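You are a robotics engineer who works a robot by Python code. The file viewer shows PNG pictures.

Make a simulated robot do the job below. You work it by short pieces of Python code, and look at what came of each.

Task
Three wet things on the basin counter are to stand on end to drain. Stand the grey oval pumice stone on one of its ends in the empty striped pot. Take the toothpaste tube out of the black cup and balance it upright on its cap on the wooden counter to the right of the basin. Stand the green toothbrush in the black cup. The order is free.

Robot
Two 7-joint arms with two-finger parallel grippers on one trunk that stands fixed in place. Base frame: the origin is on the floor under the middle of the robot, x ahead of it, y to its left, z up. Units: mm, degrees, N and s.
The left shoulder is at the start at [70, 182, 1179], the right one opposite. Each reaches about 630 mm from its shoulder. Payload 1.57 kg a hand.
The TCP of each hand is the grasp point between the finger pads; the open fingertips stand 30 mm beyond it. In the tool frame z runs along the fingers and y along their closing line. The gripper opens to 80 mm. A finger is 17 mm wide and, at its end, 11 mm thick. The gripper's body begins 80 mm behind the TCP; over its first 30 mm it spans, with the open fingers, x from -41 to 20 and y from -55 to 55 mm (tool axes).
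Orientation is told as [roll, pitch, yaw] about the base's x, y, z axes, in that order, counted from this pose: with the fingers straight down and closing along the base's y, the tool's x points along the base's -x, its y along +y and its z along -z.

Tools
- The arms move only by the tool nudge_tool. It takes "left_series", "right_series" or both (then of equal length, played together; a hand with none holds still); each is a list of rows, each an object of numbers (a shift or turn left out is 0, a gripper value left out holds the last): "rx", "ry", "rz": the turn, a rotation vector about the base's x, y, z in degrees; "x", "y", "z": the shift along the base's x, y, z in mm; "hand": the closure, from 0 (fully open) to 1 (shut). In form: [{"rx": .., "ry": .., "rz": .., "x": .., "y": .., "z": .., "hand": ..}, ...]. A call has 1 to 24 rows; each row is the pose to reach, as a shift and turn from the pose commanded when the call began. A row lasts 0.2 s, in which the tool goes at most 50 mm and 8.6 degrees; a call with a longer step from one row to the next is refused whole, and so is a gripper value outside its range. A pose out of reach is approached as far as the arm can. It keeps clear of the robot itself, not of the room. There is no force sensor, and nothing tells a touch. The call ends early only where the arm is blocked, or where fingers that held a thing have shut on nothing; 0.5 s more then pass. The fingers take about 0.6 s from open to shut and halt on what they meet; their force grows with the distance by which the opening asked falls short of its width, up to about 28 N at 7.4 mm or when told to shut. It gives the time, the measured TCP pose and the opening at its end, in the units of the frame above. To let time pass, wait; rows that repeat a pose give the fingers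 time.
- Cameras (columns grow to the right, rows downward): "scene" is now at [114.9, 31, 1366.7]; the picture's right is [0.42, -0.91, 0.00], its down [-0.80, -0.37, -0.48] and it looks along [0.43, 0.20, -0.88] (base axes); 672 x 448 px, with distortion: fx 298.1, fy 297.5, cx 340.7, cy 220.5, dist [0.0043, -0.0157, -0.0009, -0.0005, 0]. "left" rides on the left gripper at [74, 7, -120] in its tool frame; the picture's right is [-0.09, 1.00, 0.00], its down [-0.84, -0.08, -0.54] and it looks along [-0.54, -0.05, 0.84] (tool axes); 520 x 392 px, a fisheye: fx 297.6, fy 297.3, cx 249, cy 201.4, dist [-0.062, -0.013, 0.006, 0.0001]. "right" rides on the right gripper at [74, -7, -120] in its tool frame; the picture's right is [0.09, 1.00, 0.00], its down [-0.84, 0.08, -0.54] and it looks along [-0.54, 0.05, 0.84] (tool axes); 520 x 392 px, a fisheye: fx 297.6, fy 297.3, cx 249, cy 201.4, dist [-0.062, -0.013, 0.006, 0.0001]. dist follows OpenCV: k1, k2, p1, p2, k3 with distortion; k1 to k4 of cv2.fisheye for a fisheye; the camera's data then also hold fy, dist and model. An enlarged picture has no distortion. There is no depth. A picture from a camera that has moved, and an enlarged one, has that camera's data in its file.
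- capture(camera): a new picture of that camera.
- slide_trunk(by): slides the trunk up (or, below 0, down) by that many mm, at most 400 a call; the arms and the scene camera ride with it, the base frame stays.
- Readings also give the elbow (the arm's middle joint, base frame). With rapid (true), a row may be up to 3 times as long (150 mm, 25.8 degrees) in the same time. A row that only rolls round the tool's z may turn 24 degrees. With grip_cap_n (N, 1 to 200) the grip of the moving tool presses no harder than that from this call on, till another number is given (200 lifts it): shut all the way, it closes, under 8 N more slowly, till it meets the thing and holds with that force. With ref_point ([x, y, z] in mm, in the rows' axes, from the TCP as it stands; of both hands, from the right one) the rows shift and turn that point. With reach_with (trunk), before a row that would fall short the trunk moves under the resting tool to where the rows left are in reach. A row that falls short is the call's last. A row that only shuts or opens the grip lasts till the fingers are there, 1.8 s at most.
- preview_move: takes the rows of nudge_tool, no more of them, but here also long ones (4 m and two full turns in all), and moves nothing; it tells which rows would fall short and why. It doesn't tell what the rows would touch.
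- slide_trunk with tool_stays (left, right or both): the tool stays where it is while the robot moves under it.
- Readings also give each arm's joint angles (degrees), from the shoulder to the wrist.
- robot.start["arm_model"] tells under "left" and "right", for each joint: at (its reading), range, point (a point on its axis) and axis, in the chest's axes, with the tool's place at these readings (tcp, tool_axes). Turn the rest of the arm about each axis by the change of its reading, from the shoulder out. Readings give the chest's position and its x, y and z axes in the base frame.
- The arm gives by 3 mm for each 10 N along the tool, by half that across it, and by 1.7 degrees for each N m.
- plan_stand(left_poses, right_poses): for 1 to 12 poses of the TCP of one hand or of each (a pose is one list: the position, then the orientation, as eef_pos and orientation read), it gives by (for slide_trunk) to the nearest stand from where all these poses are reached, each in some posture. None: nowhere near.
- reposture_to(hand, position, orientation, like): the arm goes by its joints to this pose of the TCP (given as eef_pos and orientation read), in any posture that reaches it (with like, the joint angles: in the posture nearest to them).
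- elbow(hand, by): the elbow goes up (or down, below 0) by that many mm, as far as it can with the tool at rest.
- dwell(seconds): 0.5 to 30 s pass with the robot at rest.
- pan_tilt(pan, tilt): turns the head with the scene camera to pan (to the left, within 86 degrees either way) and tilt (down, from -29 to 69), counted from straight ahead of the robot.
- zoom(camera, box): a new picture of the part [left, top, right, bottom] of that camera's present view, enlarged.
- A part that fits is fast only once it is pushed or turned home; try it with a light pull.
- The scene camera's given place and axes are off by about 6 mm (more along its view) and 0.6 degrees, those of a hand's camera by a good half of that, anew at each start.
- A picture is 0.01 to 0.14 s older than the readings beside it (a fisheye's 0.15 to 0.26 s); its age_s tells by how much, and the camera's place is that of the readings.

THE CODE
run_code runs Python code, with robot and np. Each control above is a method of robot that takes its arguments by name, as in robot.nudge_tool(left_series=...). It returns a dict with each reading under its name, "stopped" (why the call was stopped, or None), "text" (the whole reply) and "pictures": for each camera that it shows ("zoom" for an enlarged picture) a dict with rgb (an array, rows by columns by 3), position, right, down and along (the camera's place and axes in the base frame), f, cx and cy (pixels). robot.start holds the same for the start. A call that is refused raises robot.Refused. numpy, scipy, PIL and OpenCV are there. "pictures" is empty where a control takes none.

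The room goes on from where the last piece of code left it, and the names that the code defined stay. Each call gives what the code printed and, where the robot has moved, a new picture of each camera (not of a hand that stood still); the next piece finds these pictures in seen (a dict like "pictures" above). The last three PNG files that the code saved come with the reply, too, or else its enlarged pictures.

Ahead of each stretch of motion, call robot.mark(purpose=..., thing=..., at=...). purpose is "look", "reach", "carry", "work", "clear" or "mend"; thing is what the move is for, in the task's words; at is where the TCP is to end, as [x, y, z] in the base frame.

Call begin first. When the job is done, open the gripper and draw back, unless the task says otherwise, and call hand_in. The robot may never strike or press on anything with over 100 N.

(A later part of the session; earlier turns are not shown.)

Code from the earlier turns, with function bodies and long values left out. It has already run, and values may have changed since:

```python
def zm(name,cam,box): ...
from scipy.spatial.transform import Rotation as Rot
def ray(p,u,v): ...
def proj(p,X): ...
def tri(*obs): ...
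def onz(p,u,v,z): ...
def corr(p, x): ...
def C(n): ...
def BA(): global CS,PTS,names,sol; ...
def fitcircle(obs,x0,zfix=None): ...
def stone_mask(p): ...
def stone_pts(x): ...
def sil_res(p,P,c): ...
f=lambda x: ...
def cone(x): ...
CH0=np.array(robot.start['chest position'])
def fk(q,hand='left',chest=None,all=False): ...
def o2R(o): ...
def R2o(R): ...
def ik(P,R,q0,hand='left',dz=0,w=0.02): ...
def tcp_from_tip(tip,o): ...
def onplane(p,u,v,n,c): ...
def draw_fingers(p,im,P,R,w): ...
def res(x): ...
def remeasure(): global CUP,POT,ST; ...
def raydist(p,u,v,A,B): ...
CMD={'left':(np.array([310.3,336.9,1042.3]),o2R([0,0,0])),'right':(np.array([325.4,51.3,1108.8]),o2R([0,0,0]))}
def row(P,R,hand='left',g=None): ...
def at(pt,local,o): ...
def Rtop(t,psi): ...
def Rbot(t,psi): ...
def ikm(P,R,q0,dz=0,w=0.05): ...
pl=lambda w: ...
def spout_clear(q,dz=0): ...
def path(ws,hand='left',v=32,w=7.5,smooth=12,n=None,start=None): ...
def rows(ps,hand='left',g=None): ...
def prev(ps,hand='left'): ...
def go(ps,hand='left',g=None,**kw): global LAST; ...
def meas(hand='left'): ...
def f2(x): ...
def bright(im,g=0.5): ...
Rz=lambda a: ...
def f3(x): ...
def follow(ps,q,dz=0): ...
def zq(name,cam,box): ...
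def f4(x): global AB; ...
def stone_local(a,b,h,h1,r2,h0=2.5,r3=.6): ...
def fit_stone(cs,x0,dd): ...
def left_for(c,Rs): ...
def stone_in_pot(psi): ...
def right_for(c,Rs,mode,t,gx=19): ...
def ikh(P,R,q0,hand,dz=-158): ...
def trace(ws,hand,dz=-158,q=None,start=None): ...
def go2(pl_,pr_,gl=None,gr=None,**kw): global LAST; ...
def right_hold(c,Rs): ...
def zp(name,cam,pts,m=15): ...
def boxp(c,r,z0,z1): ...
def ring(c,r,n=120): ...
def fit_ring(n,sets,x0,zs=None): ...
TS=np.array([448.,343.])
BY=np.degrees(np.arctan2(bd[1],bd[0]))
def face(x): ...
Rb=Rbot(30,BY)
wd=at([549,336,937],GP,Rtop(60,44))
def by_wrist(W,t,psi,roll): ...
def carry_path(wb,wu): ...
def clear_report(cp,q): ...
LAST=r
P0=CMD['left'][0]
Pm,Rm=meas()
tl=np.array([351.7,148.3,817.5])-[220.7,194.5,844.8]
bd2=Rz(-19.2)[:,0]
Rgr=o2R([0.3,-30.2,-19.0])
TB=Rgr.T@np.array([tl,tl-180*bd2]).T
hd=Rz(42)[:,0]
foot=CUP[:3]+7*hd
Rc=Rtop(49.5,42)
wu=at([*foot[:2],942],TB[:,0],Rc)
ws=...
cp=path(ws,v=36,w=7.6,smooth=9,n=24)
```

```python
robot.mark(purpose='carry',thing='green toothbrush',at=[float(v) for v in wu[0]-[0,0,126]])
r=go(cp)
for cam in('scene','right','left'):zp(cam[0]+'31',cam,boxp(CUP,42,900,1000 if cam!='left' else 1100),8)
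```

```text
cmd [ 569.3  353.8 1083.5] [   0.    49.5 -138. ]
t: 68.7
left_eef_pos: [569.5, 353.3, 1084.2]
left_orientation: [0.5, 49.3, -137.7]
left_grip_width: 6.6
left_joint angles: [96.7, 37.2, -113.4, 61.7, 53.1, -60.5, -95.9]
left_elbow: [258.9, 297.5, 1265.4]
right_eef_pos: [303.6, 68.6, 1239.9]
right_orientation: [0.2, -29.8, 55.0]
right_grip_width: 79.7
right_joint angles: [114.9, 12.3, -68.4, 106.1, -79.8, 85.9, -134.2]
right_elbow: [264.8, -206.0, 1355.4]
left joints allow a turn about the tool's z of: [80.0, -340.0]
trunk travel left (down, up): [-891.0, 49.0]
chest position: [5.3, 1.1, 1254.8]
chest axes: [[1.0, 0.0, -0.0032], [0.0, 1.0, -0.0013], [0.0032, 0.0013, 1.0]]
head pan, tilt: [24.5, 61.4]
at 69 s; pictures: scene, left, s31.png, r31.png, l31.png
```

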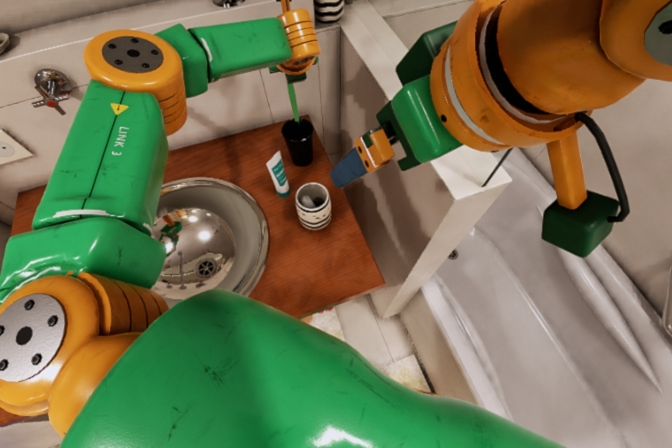

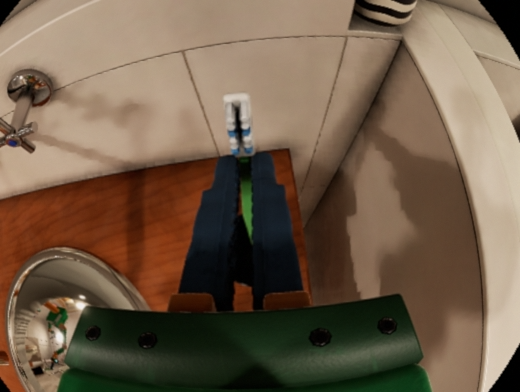

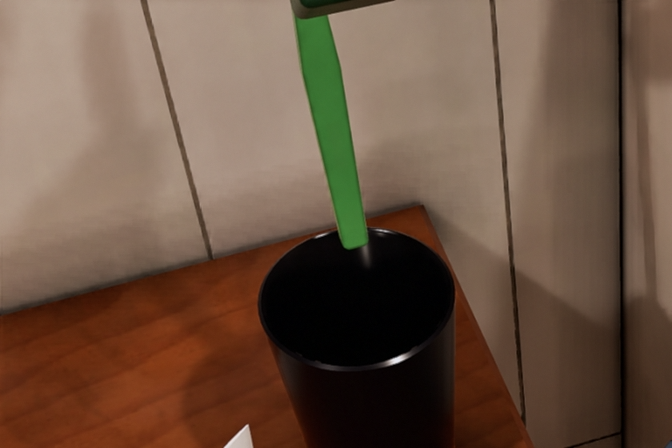

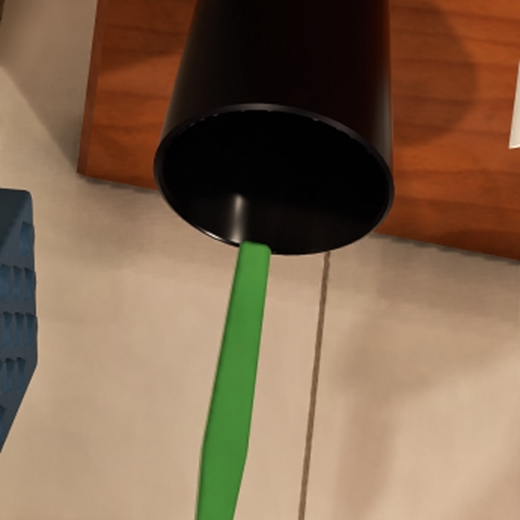

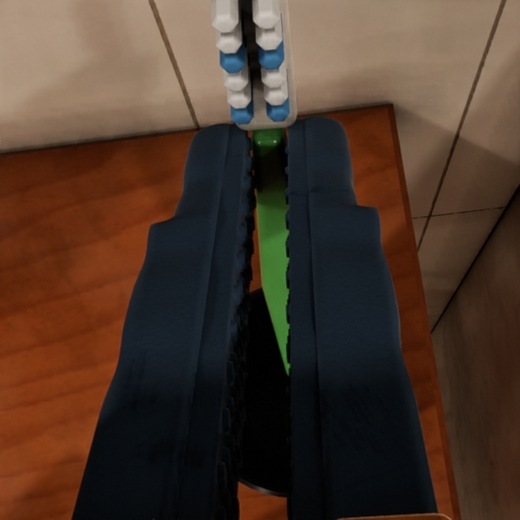

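```python
Pm,Rm=meas();tp_=Pm+Rm@TB[:,0];print('pred',tp_,proj(C('s31'),tp_),proj(C('r31'),tp_))
print(tri((C('s31'),355,243),(C('r31'),255,247)),onz(C('s31'),355,243,tp_[2]-2),onz(C('r31'),255,247,tp_[2]-2))
print(fit_ring('s31',[(38.6,[(258,308),(455,290),(355,371),(290,357),(420,350),(380,228),(300,240)])],CUP[:3],.3))
print(fit_ring('r31',[(38.6,[(153,172),(396,188),(275,102),(300,255),(190,125),(360,131),(190,229),(365,235)])],CUP[:3],.3))
mid=Pm+Rm@(TB[:,0]+(TB[:,1]-TB[:,0])*60/180);print(proj(C('s31'),mid),proj(C('r31'),mid))
```

```text
pred [570.16 354.85 942.64] [[346.51 233.82]] [[264.49 265.29]]
(array([575.59, 355.55, 933.13]), [0.0, 0.0]) [568.91 350.83 940.64] [568.88 347.67 940.64]
(array([564.06, 351.33, 916.95]), array([-0.1,  1.4,  0.4,  1.3,  0.4, -0.1,  2.3,  0.3]))
(array([563.9 , 348.16, 916.93]), array([ 2.3,  0.9,  2.4, -0.8, -5.6,  2.8,  3.5, -2.8,  0.2]))
[[317.1   85.63]] [[238.68 439.58]]
at 69 s; pictures: none, as the robot has not moved
```

```python
r=robot.slide_trunk(by=-110);LAST=r;print(r['text'])
for h in CMD:CMD[h]=(CMD[h][0]+[0,0,-110],CMD[h][1])
DZ=r['chest position'][2]-CH0[2]
for cam in('scene','right'):zp(cam[0]+'32',cam,boxp(CUP,42,890,1000),8)
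zq('l32','left',[170,30,330,290])
```

```text
t: 70.6
left_eef_pos: [571.0, 354.0, 974.7]
left_orientation: [-0.2, 49.4, -138.2]
left_grip_width: 6.9
left_joint angles: [97.5, 36.6, -115.0, 60.9, 54.1, -60.0, -96.1]
left_elbow: [259.0, 297.8, 1158.0]
right_eef_pos: [301.6, 69.0, 1130.5]
right_orientation: [0.2, -29.9, 55.1]
right_grip_width: 79.7
right_joint angles: [115.4, 12.3, -68.5, 105.8, -79.4, 85.8, -134.3]
right_elbow: [267.6, -210.3, 1248.1]
trunk travel left (down, up): [-781.0, 159.0]
chest position: [2.6, 1.6, 1144.2]
chest axes: [[1.0, 0.0, -0.0029], [0.0, 1.0, -0.0012], [0.0029, 0.0012, 1.0]]
head pan, tilt: [24.5, 61.4]
at 71 s; pictures: scene, right, left, s32.png, r32.png, l32.png
```

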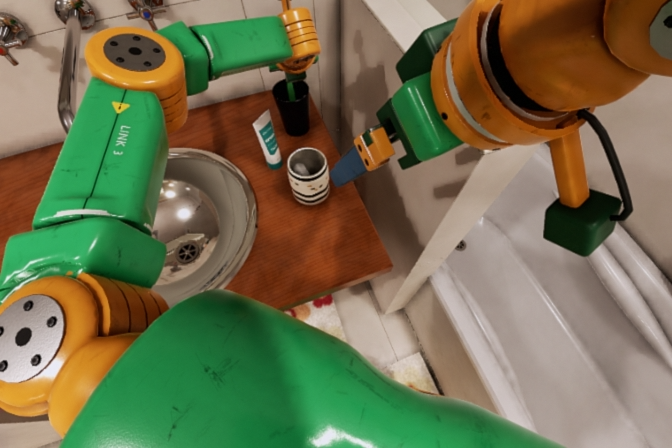

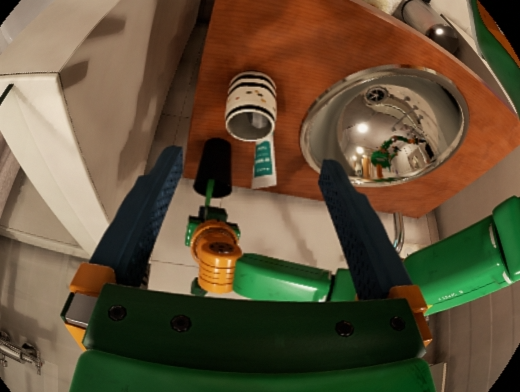

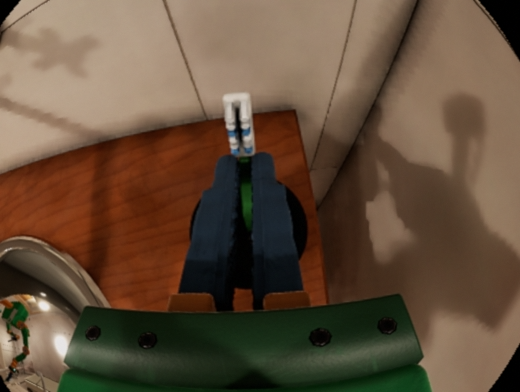

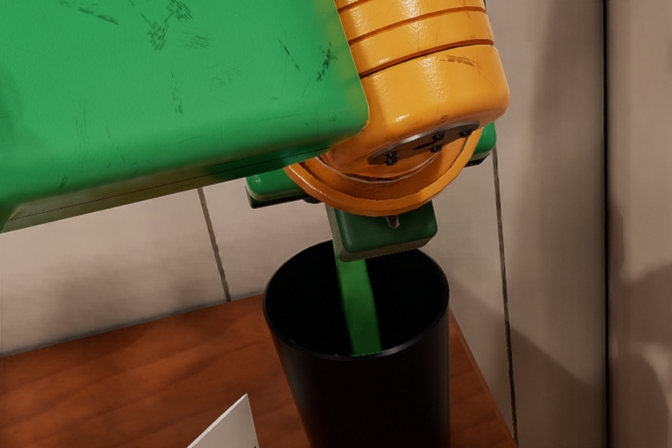

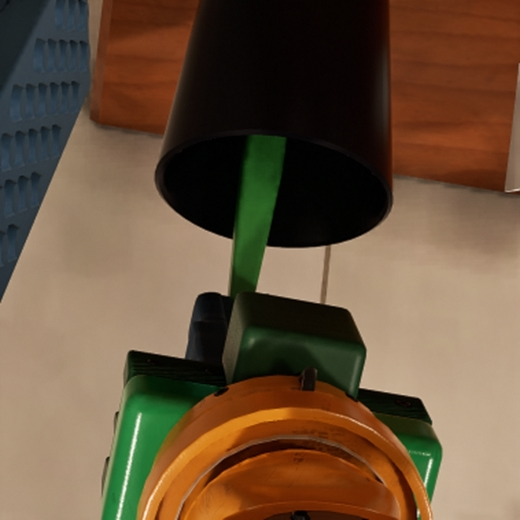

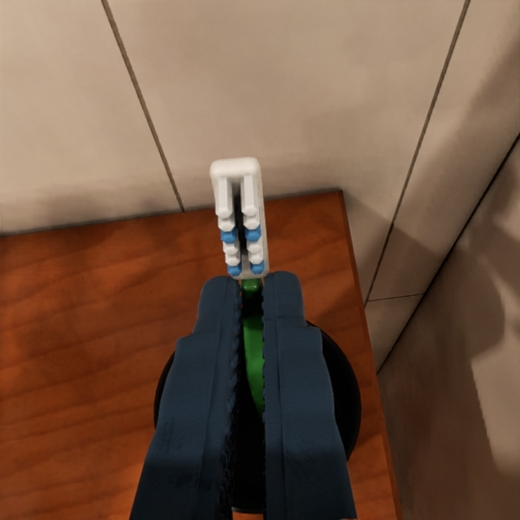

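```python
cc_=fit_ring('l32',[(38.6,[(154,410),(361,400),(340,345),(310,322),(170,358),(350,455),(248,514)])],CUP[:3],2);print(cc_)
Pm,Rm=meas();E=(Rm@TB).T+Pm;c_=cc_[0];lf=Rz(42)[:,1]
print('tail rel rim',Rz(42).T@(E[0]-c_),'dir',Rz(42).T@(E[1]-E[0])/180)
zp('s32t','scene',boxp(TS,25,805,955),6);zp('r32t','right',boxp(TS,25,805,955),6)
```

```text
(array([565.13, 353.13, 919.73]), array([ 0.2, -0.1,  1.4, -0.3, -0. , -0.7,  0.8,  1.4]))
tail rel rim [  6.72  -1.44 -86.57] dir [ 0.18 -0.01  0.98]
at 71 s; pictures: s32t.png, r32t.png
```

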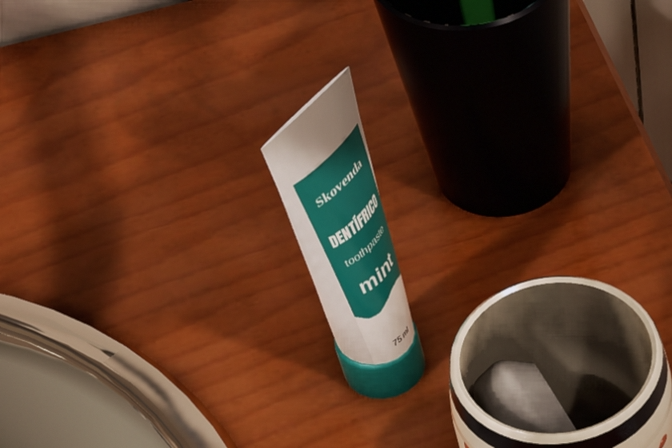

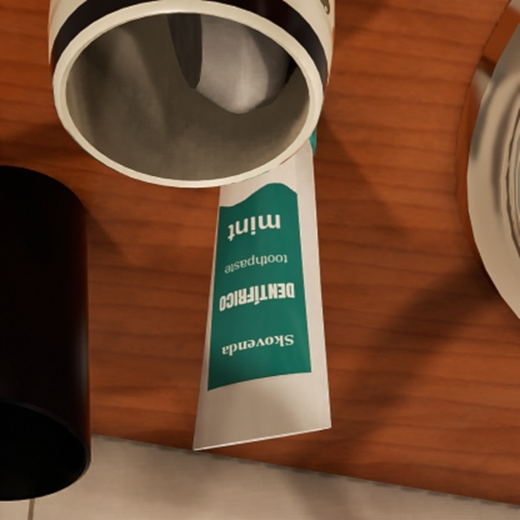

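```python
w=(CMD['left'][0]+Rz(42)@[4,2,-12],CMD['left'][1])
ps=path([w],v=5);print(prev(ps))
r=go(ps)
robot.mark(purpose='clear',thing='green toothbrush',at=[float(v) for v in w[0]-120*w[1][:,2]])
r=go([w],g=0.58)
for cam in('scene','right'):zp(cam[0]+'33',cam,boxp(CUP,42,890,1000),8)
zq('l33','left',[170,30,330,290])
```

```text
every row is in reach
cmd [570.9 358.  961.5] [   0.    49.5 -138. ]
t: 72.0
left_eef_pos: [571.1, 357.7, 963.3]
left_orientation: [-0.1, 49.4, -138.2]
left_grip_width: 6.9
left_joint angles: [95.3, 36.1, -115.1, 58.9, 53.3, -58.0, -95.6]
left_elbow: [254.6, 297.1, 1151.3]
right_eef_pos: [300.9, 67.6, 1130.5]
right_orientation: [0.2, -29.9, 55.1]
right_grip_width: 79.7
right_joint angles: [115.2, 12.4, -68.6, 105.9, -79.5, 85.7, -134.4]
right_elbow: [266.6, -206.4, 1243.0]
left joints allow a turn about the tool's z of: [80.0, -330.0]
trunk travel left (down, up): [-781.0, 159.0]
chest position: [2.3, 1.3, 1144.3]
chest axes: [[1.0, 0.0, -0.0026], [0.0, 1.0, -0.0009], [0.0026, 0.0009, 1.0]]
head pan, tilt: [24.5, 61.4]
cmd [570.9 358.  961.5] [   0.    49.5 -138. ]
t: 72.8
left_eef_pos: [569.7, 358.2, 961.6]
left_orientation: [-0.2, 49.4, -138.2]
left_grip_width: 33.7
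left_joint angles: [95.2, 36.2, -115.1, 59.1, 53.2, -58.0, -95.5]
left_elbow: [256.7, 294.5, 1151.3]
right_eef_pos: [301.2, 68.0, 1130.4]
right_orientation: [0.1, -29.9, 55.1]
right_grip_width: 79.7
right_joint angles: [115.2, 12.4, -68.6, 106.0, -79.5, 85.7, -134.3]
right_elbow: [266.6, -206.4, 1243.0]
left joints allow a turn about the tool's z of: [80.0, -330.0]
trunk travel left (down, up): [-781.0, 159.0]
chest position: [2.8, 1.7, 1144.2]
chest axes: [[1.0, 0.0, -0.003], [0.0, 1.0, -0.0013], [0.003, 0.0013, 1.0]]
head pan, tilt: [24.5, 61.4]
at 73 s; pictures: scene, left, s33.png, r33.png, l33.png
```

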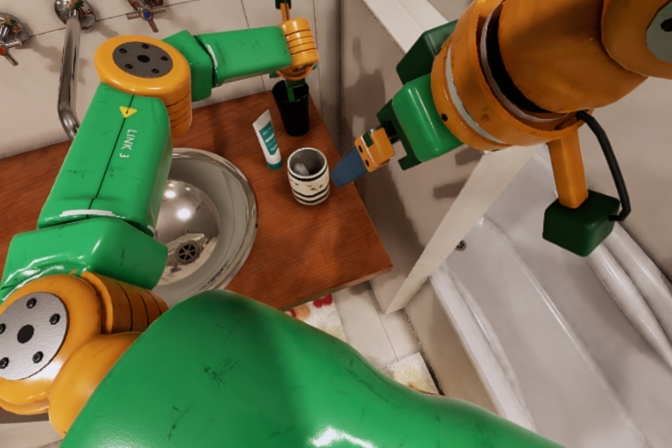

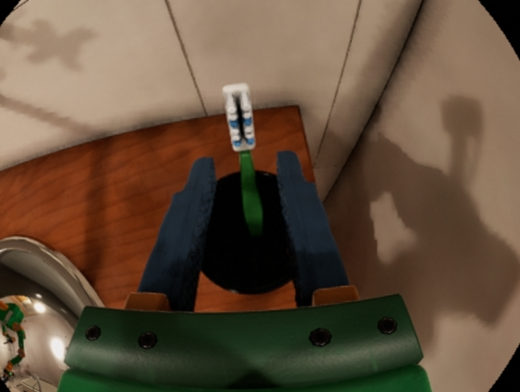

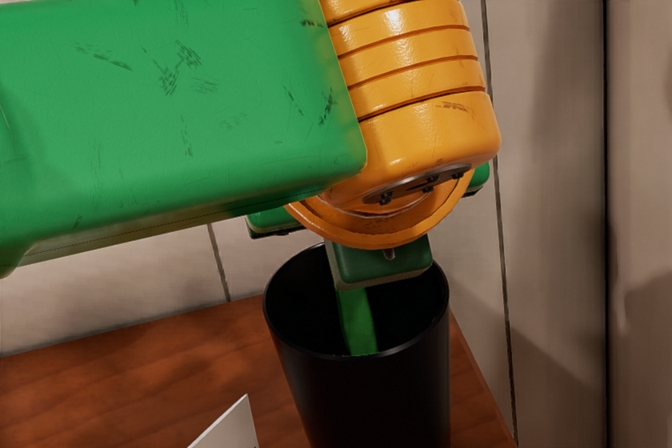

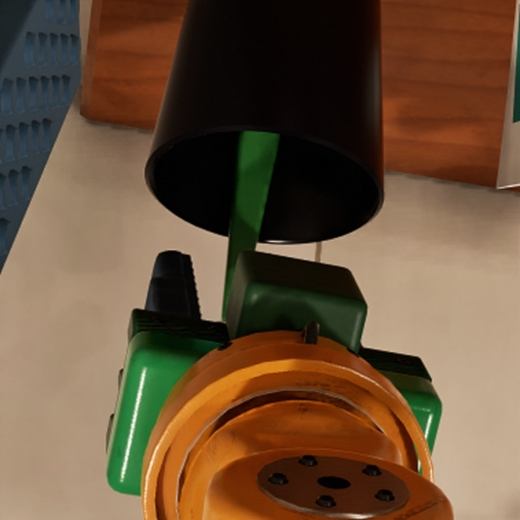

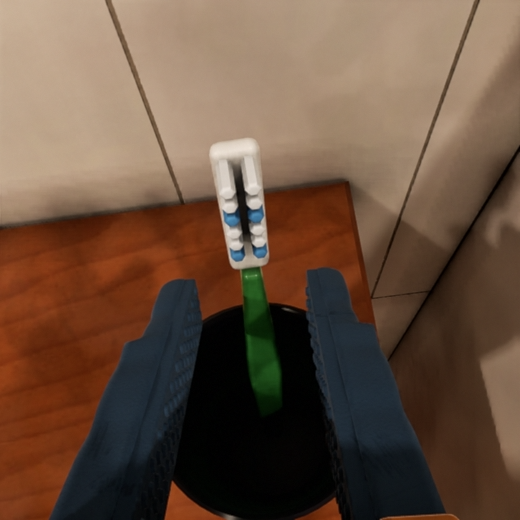

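```python
Pc,Rc=CMD['left'];we=(Pc-130*Rc[:,2]+[0,0,25],Rc)
robot.mark(purpose='clear',thing='green toothbrush',at=[float(v) for v in we[0]])
ps=path([we],v=26);print(prev(ps));r=go(ps,g=(.58,0))
allp=boxp(CUP,42,810,1000)+boxp(POT,40,810,915)+boxp(TS,25,810,950)
for cam in('scene','right'):zp(cam[0]+'34',cam,allp,10)
print('cup',fit_ring('l33',[(38.6,[(260,303),(205,318),(305,311),(173,485),(245,519),(330,500)])],CUP[:3],2))
```

```text
every row is in reach
cmd [ 497.5  291.8 1071. ] [   0.    49.5 -138. ]
t: 75.0
left_eef_pos: [497.8, 292.5, 1071.5]
left_orientation: [0.0, 49.4, -138.1]
left_grip_width: 79.6
left_joint angles: [115.9, 44.9, -109.3, 96.9, 58.3, -88.6, -87.8]
left_elbow: [227.0, 318.2, 1209.6]
right_eef_pos: [301.3, 68.0, 1130.2]
right_orientation: [0.1, -29.9, 55.1]
right_grip_width: 79.7
right_joint angles: [115.2, 12.3, -68.6, 105.8, -79.5, 85.7, -134.5]
right_elbow: [266.6, -206.4, 1243.0]
left joints allow a turn about the tool's z of: [90.0, -340.0]
trunk travel left (down, up): [-781.0, 159.0]
chest position: [2.4, 1.5, 1144.2]
chest axes: [[1.0, 0.0, -0.0027], [0.0, 1.0, -0.0011], [0.0027, 0.0011, 1.0]]
head pan, tilt: [24.5, 61.4]
cup (array([564.14, 353.93, 917.95]), array([-0.4, -0. ,  0.1,  2. , -2.9,  1.8,  0.5]))
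at 75 s; pictures: scene, left, s34.png, r34.png
```

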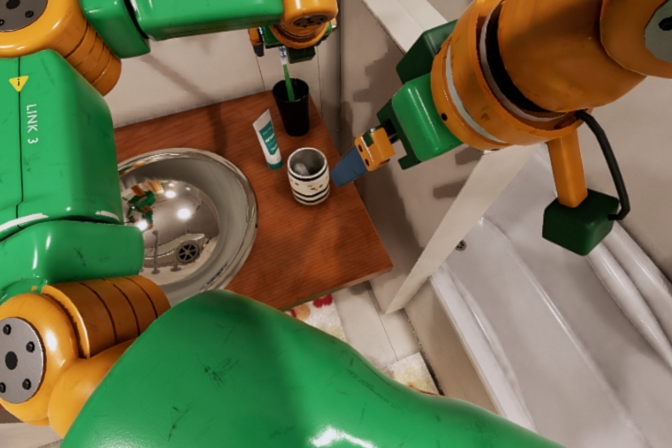

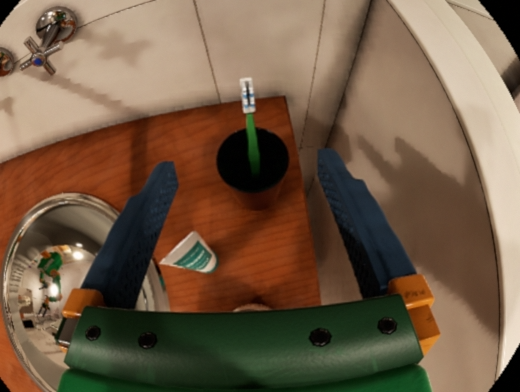

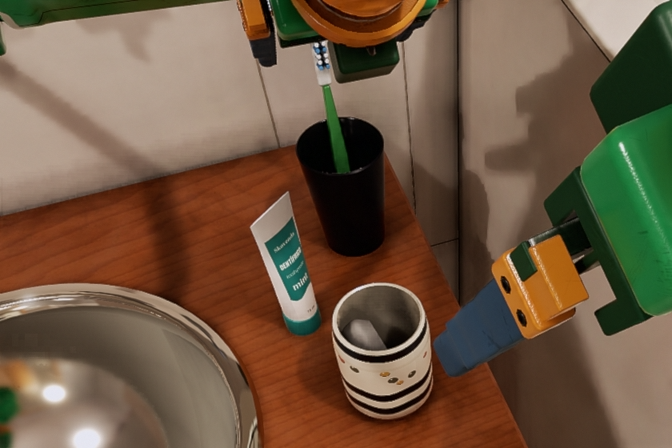

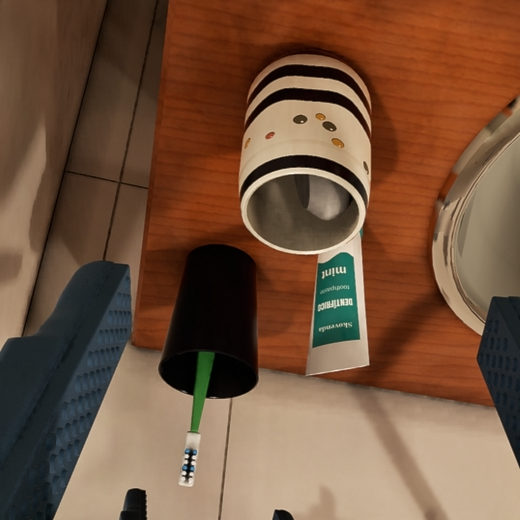

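Request:
hand_in()

```text
Handed in.
```

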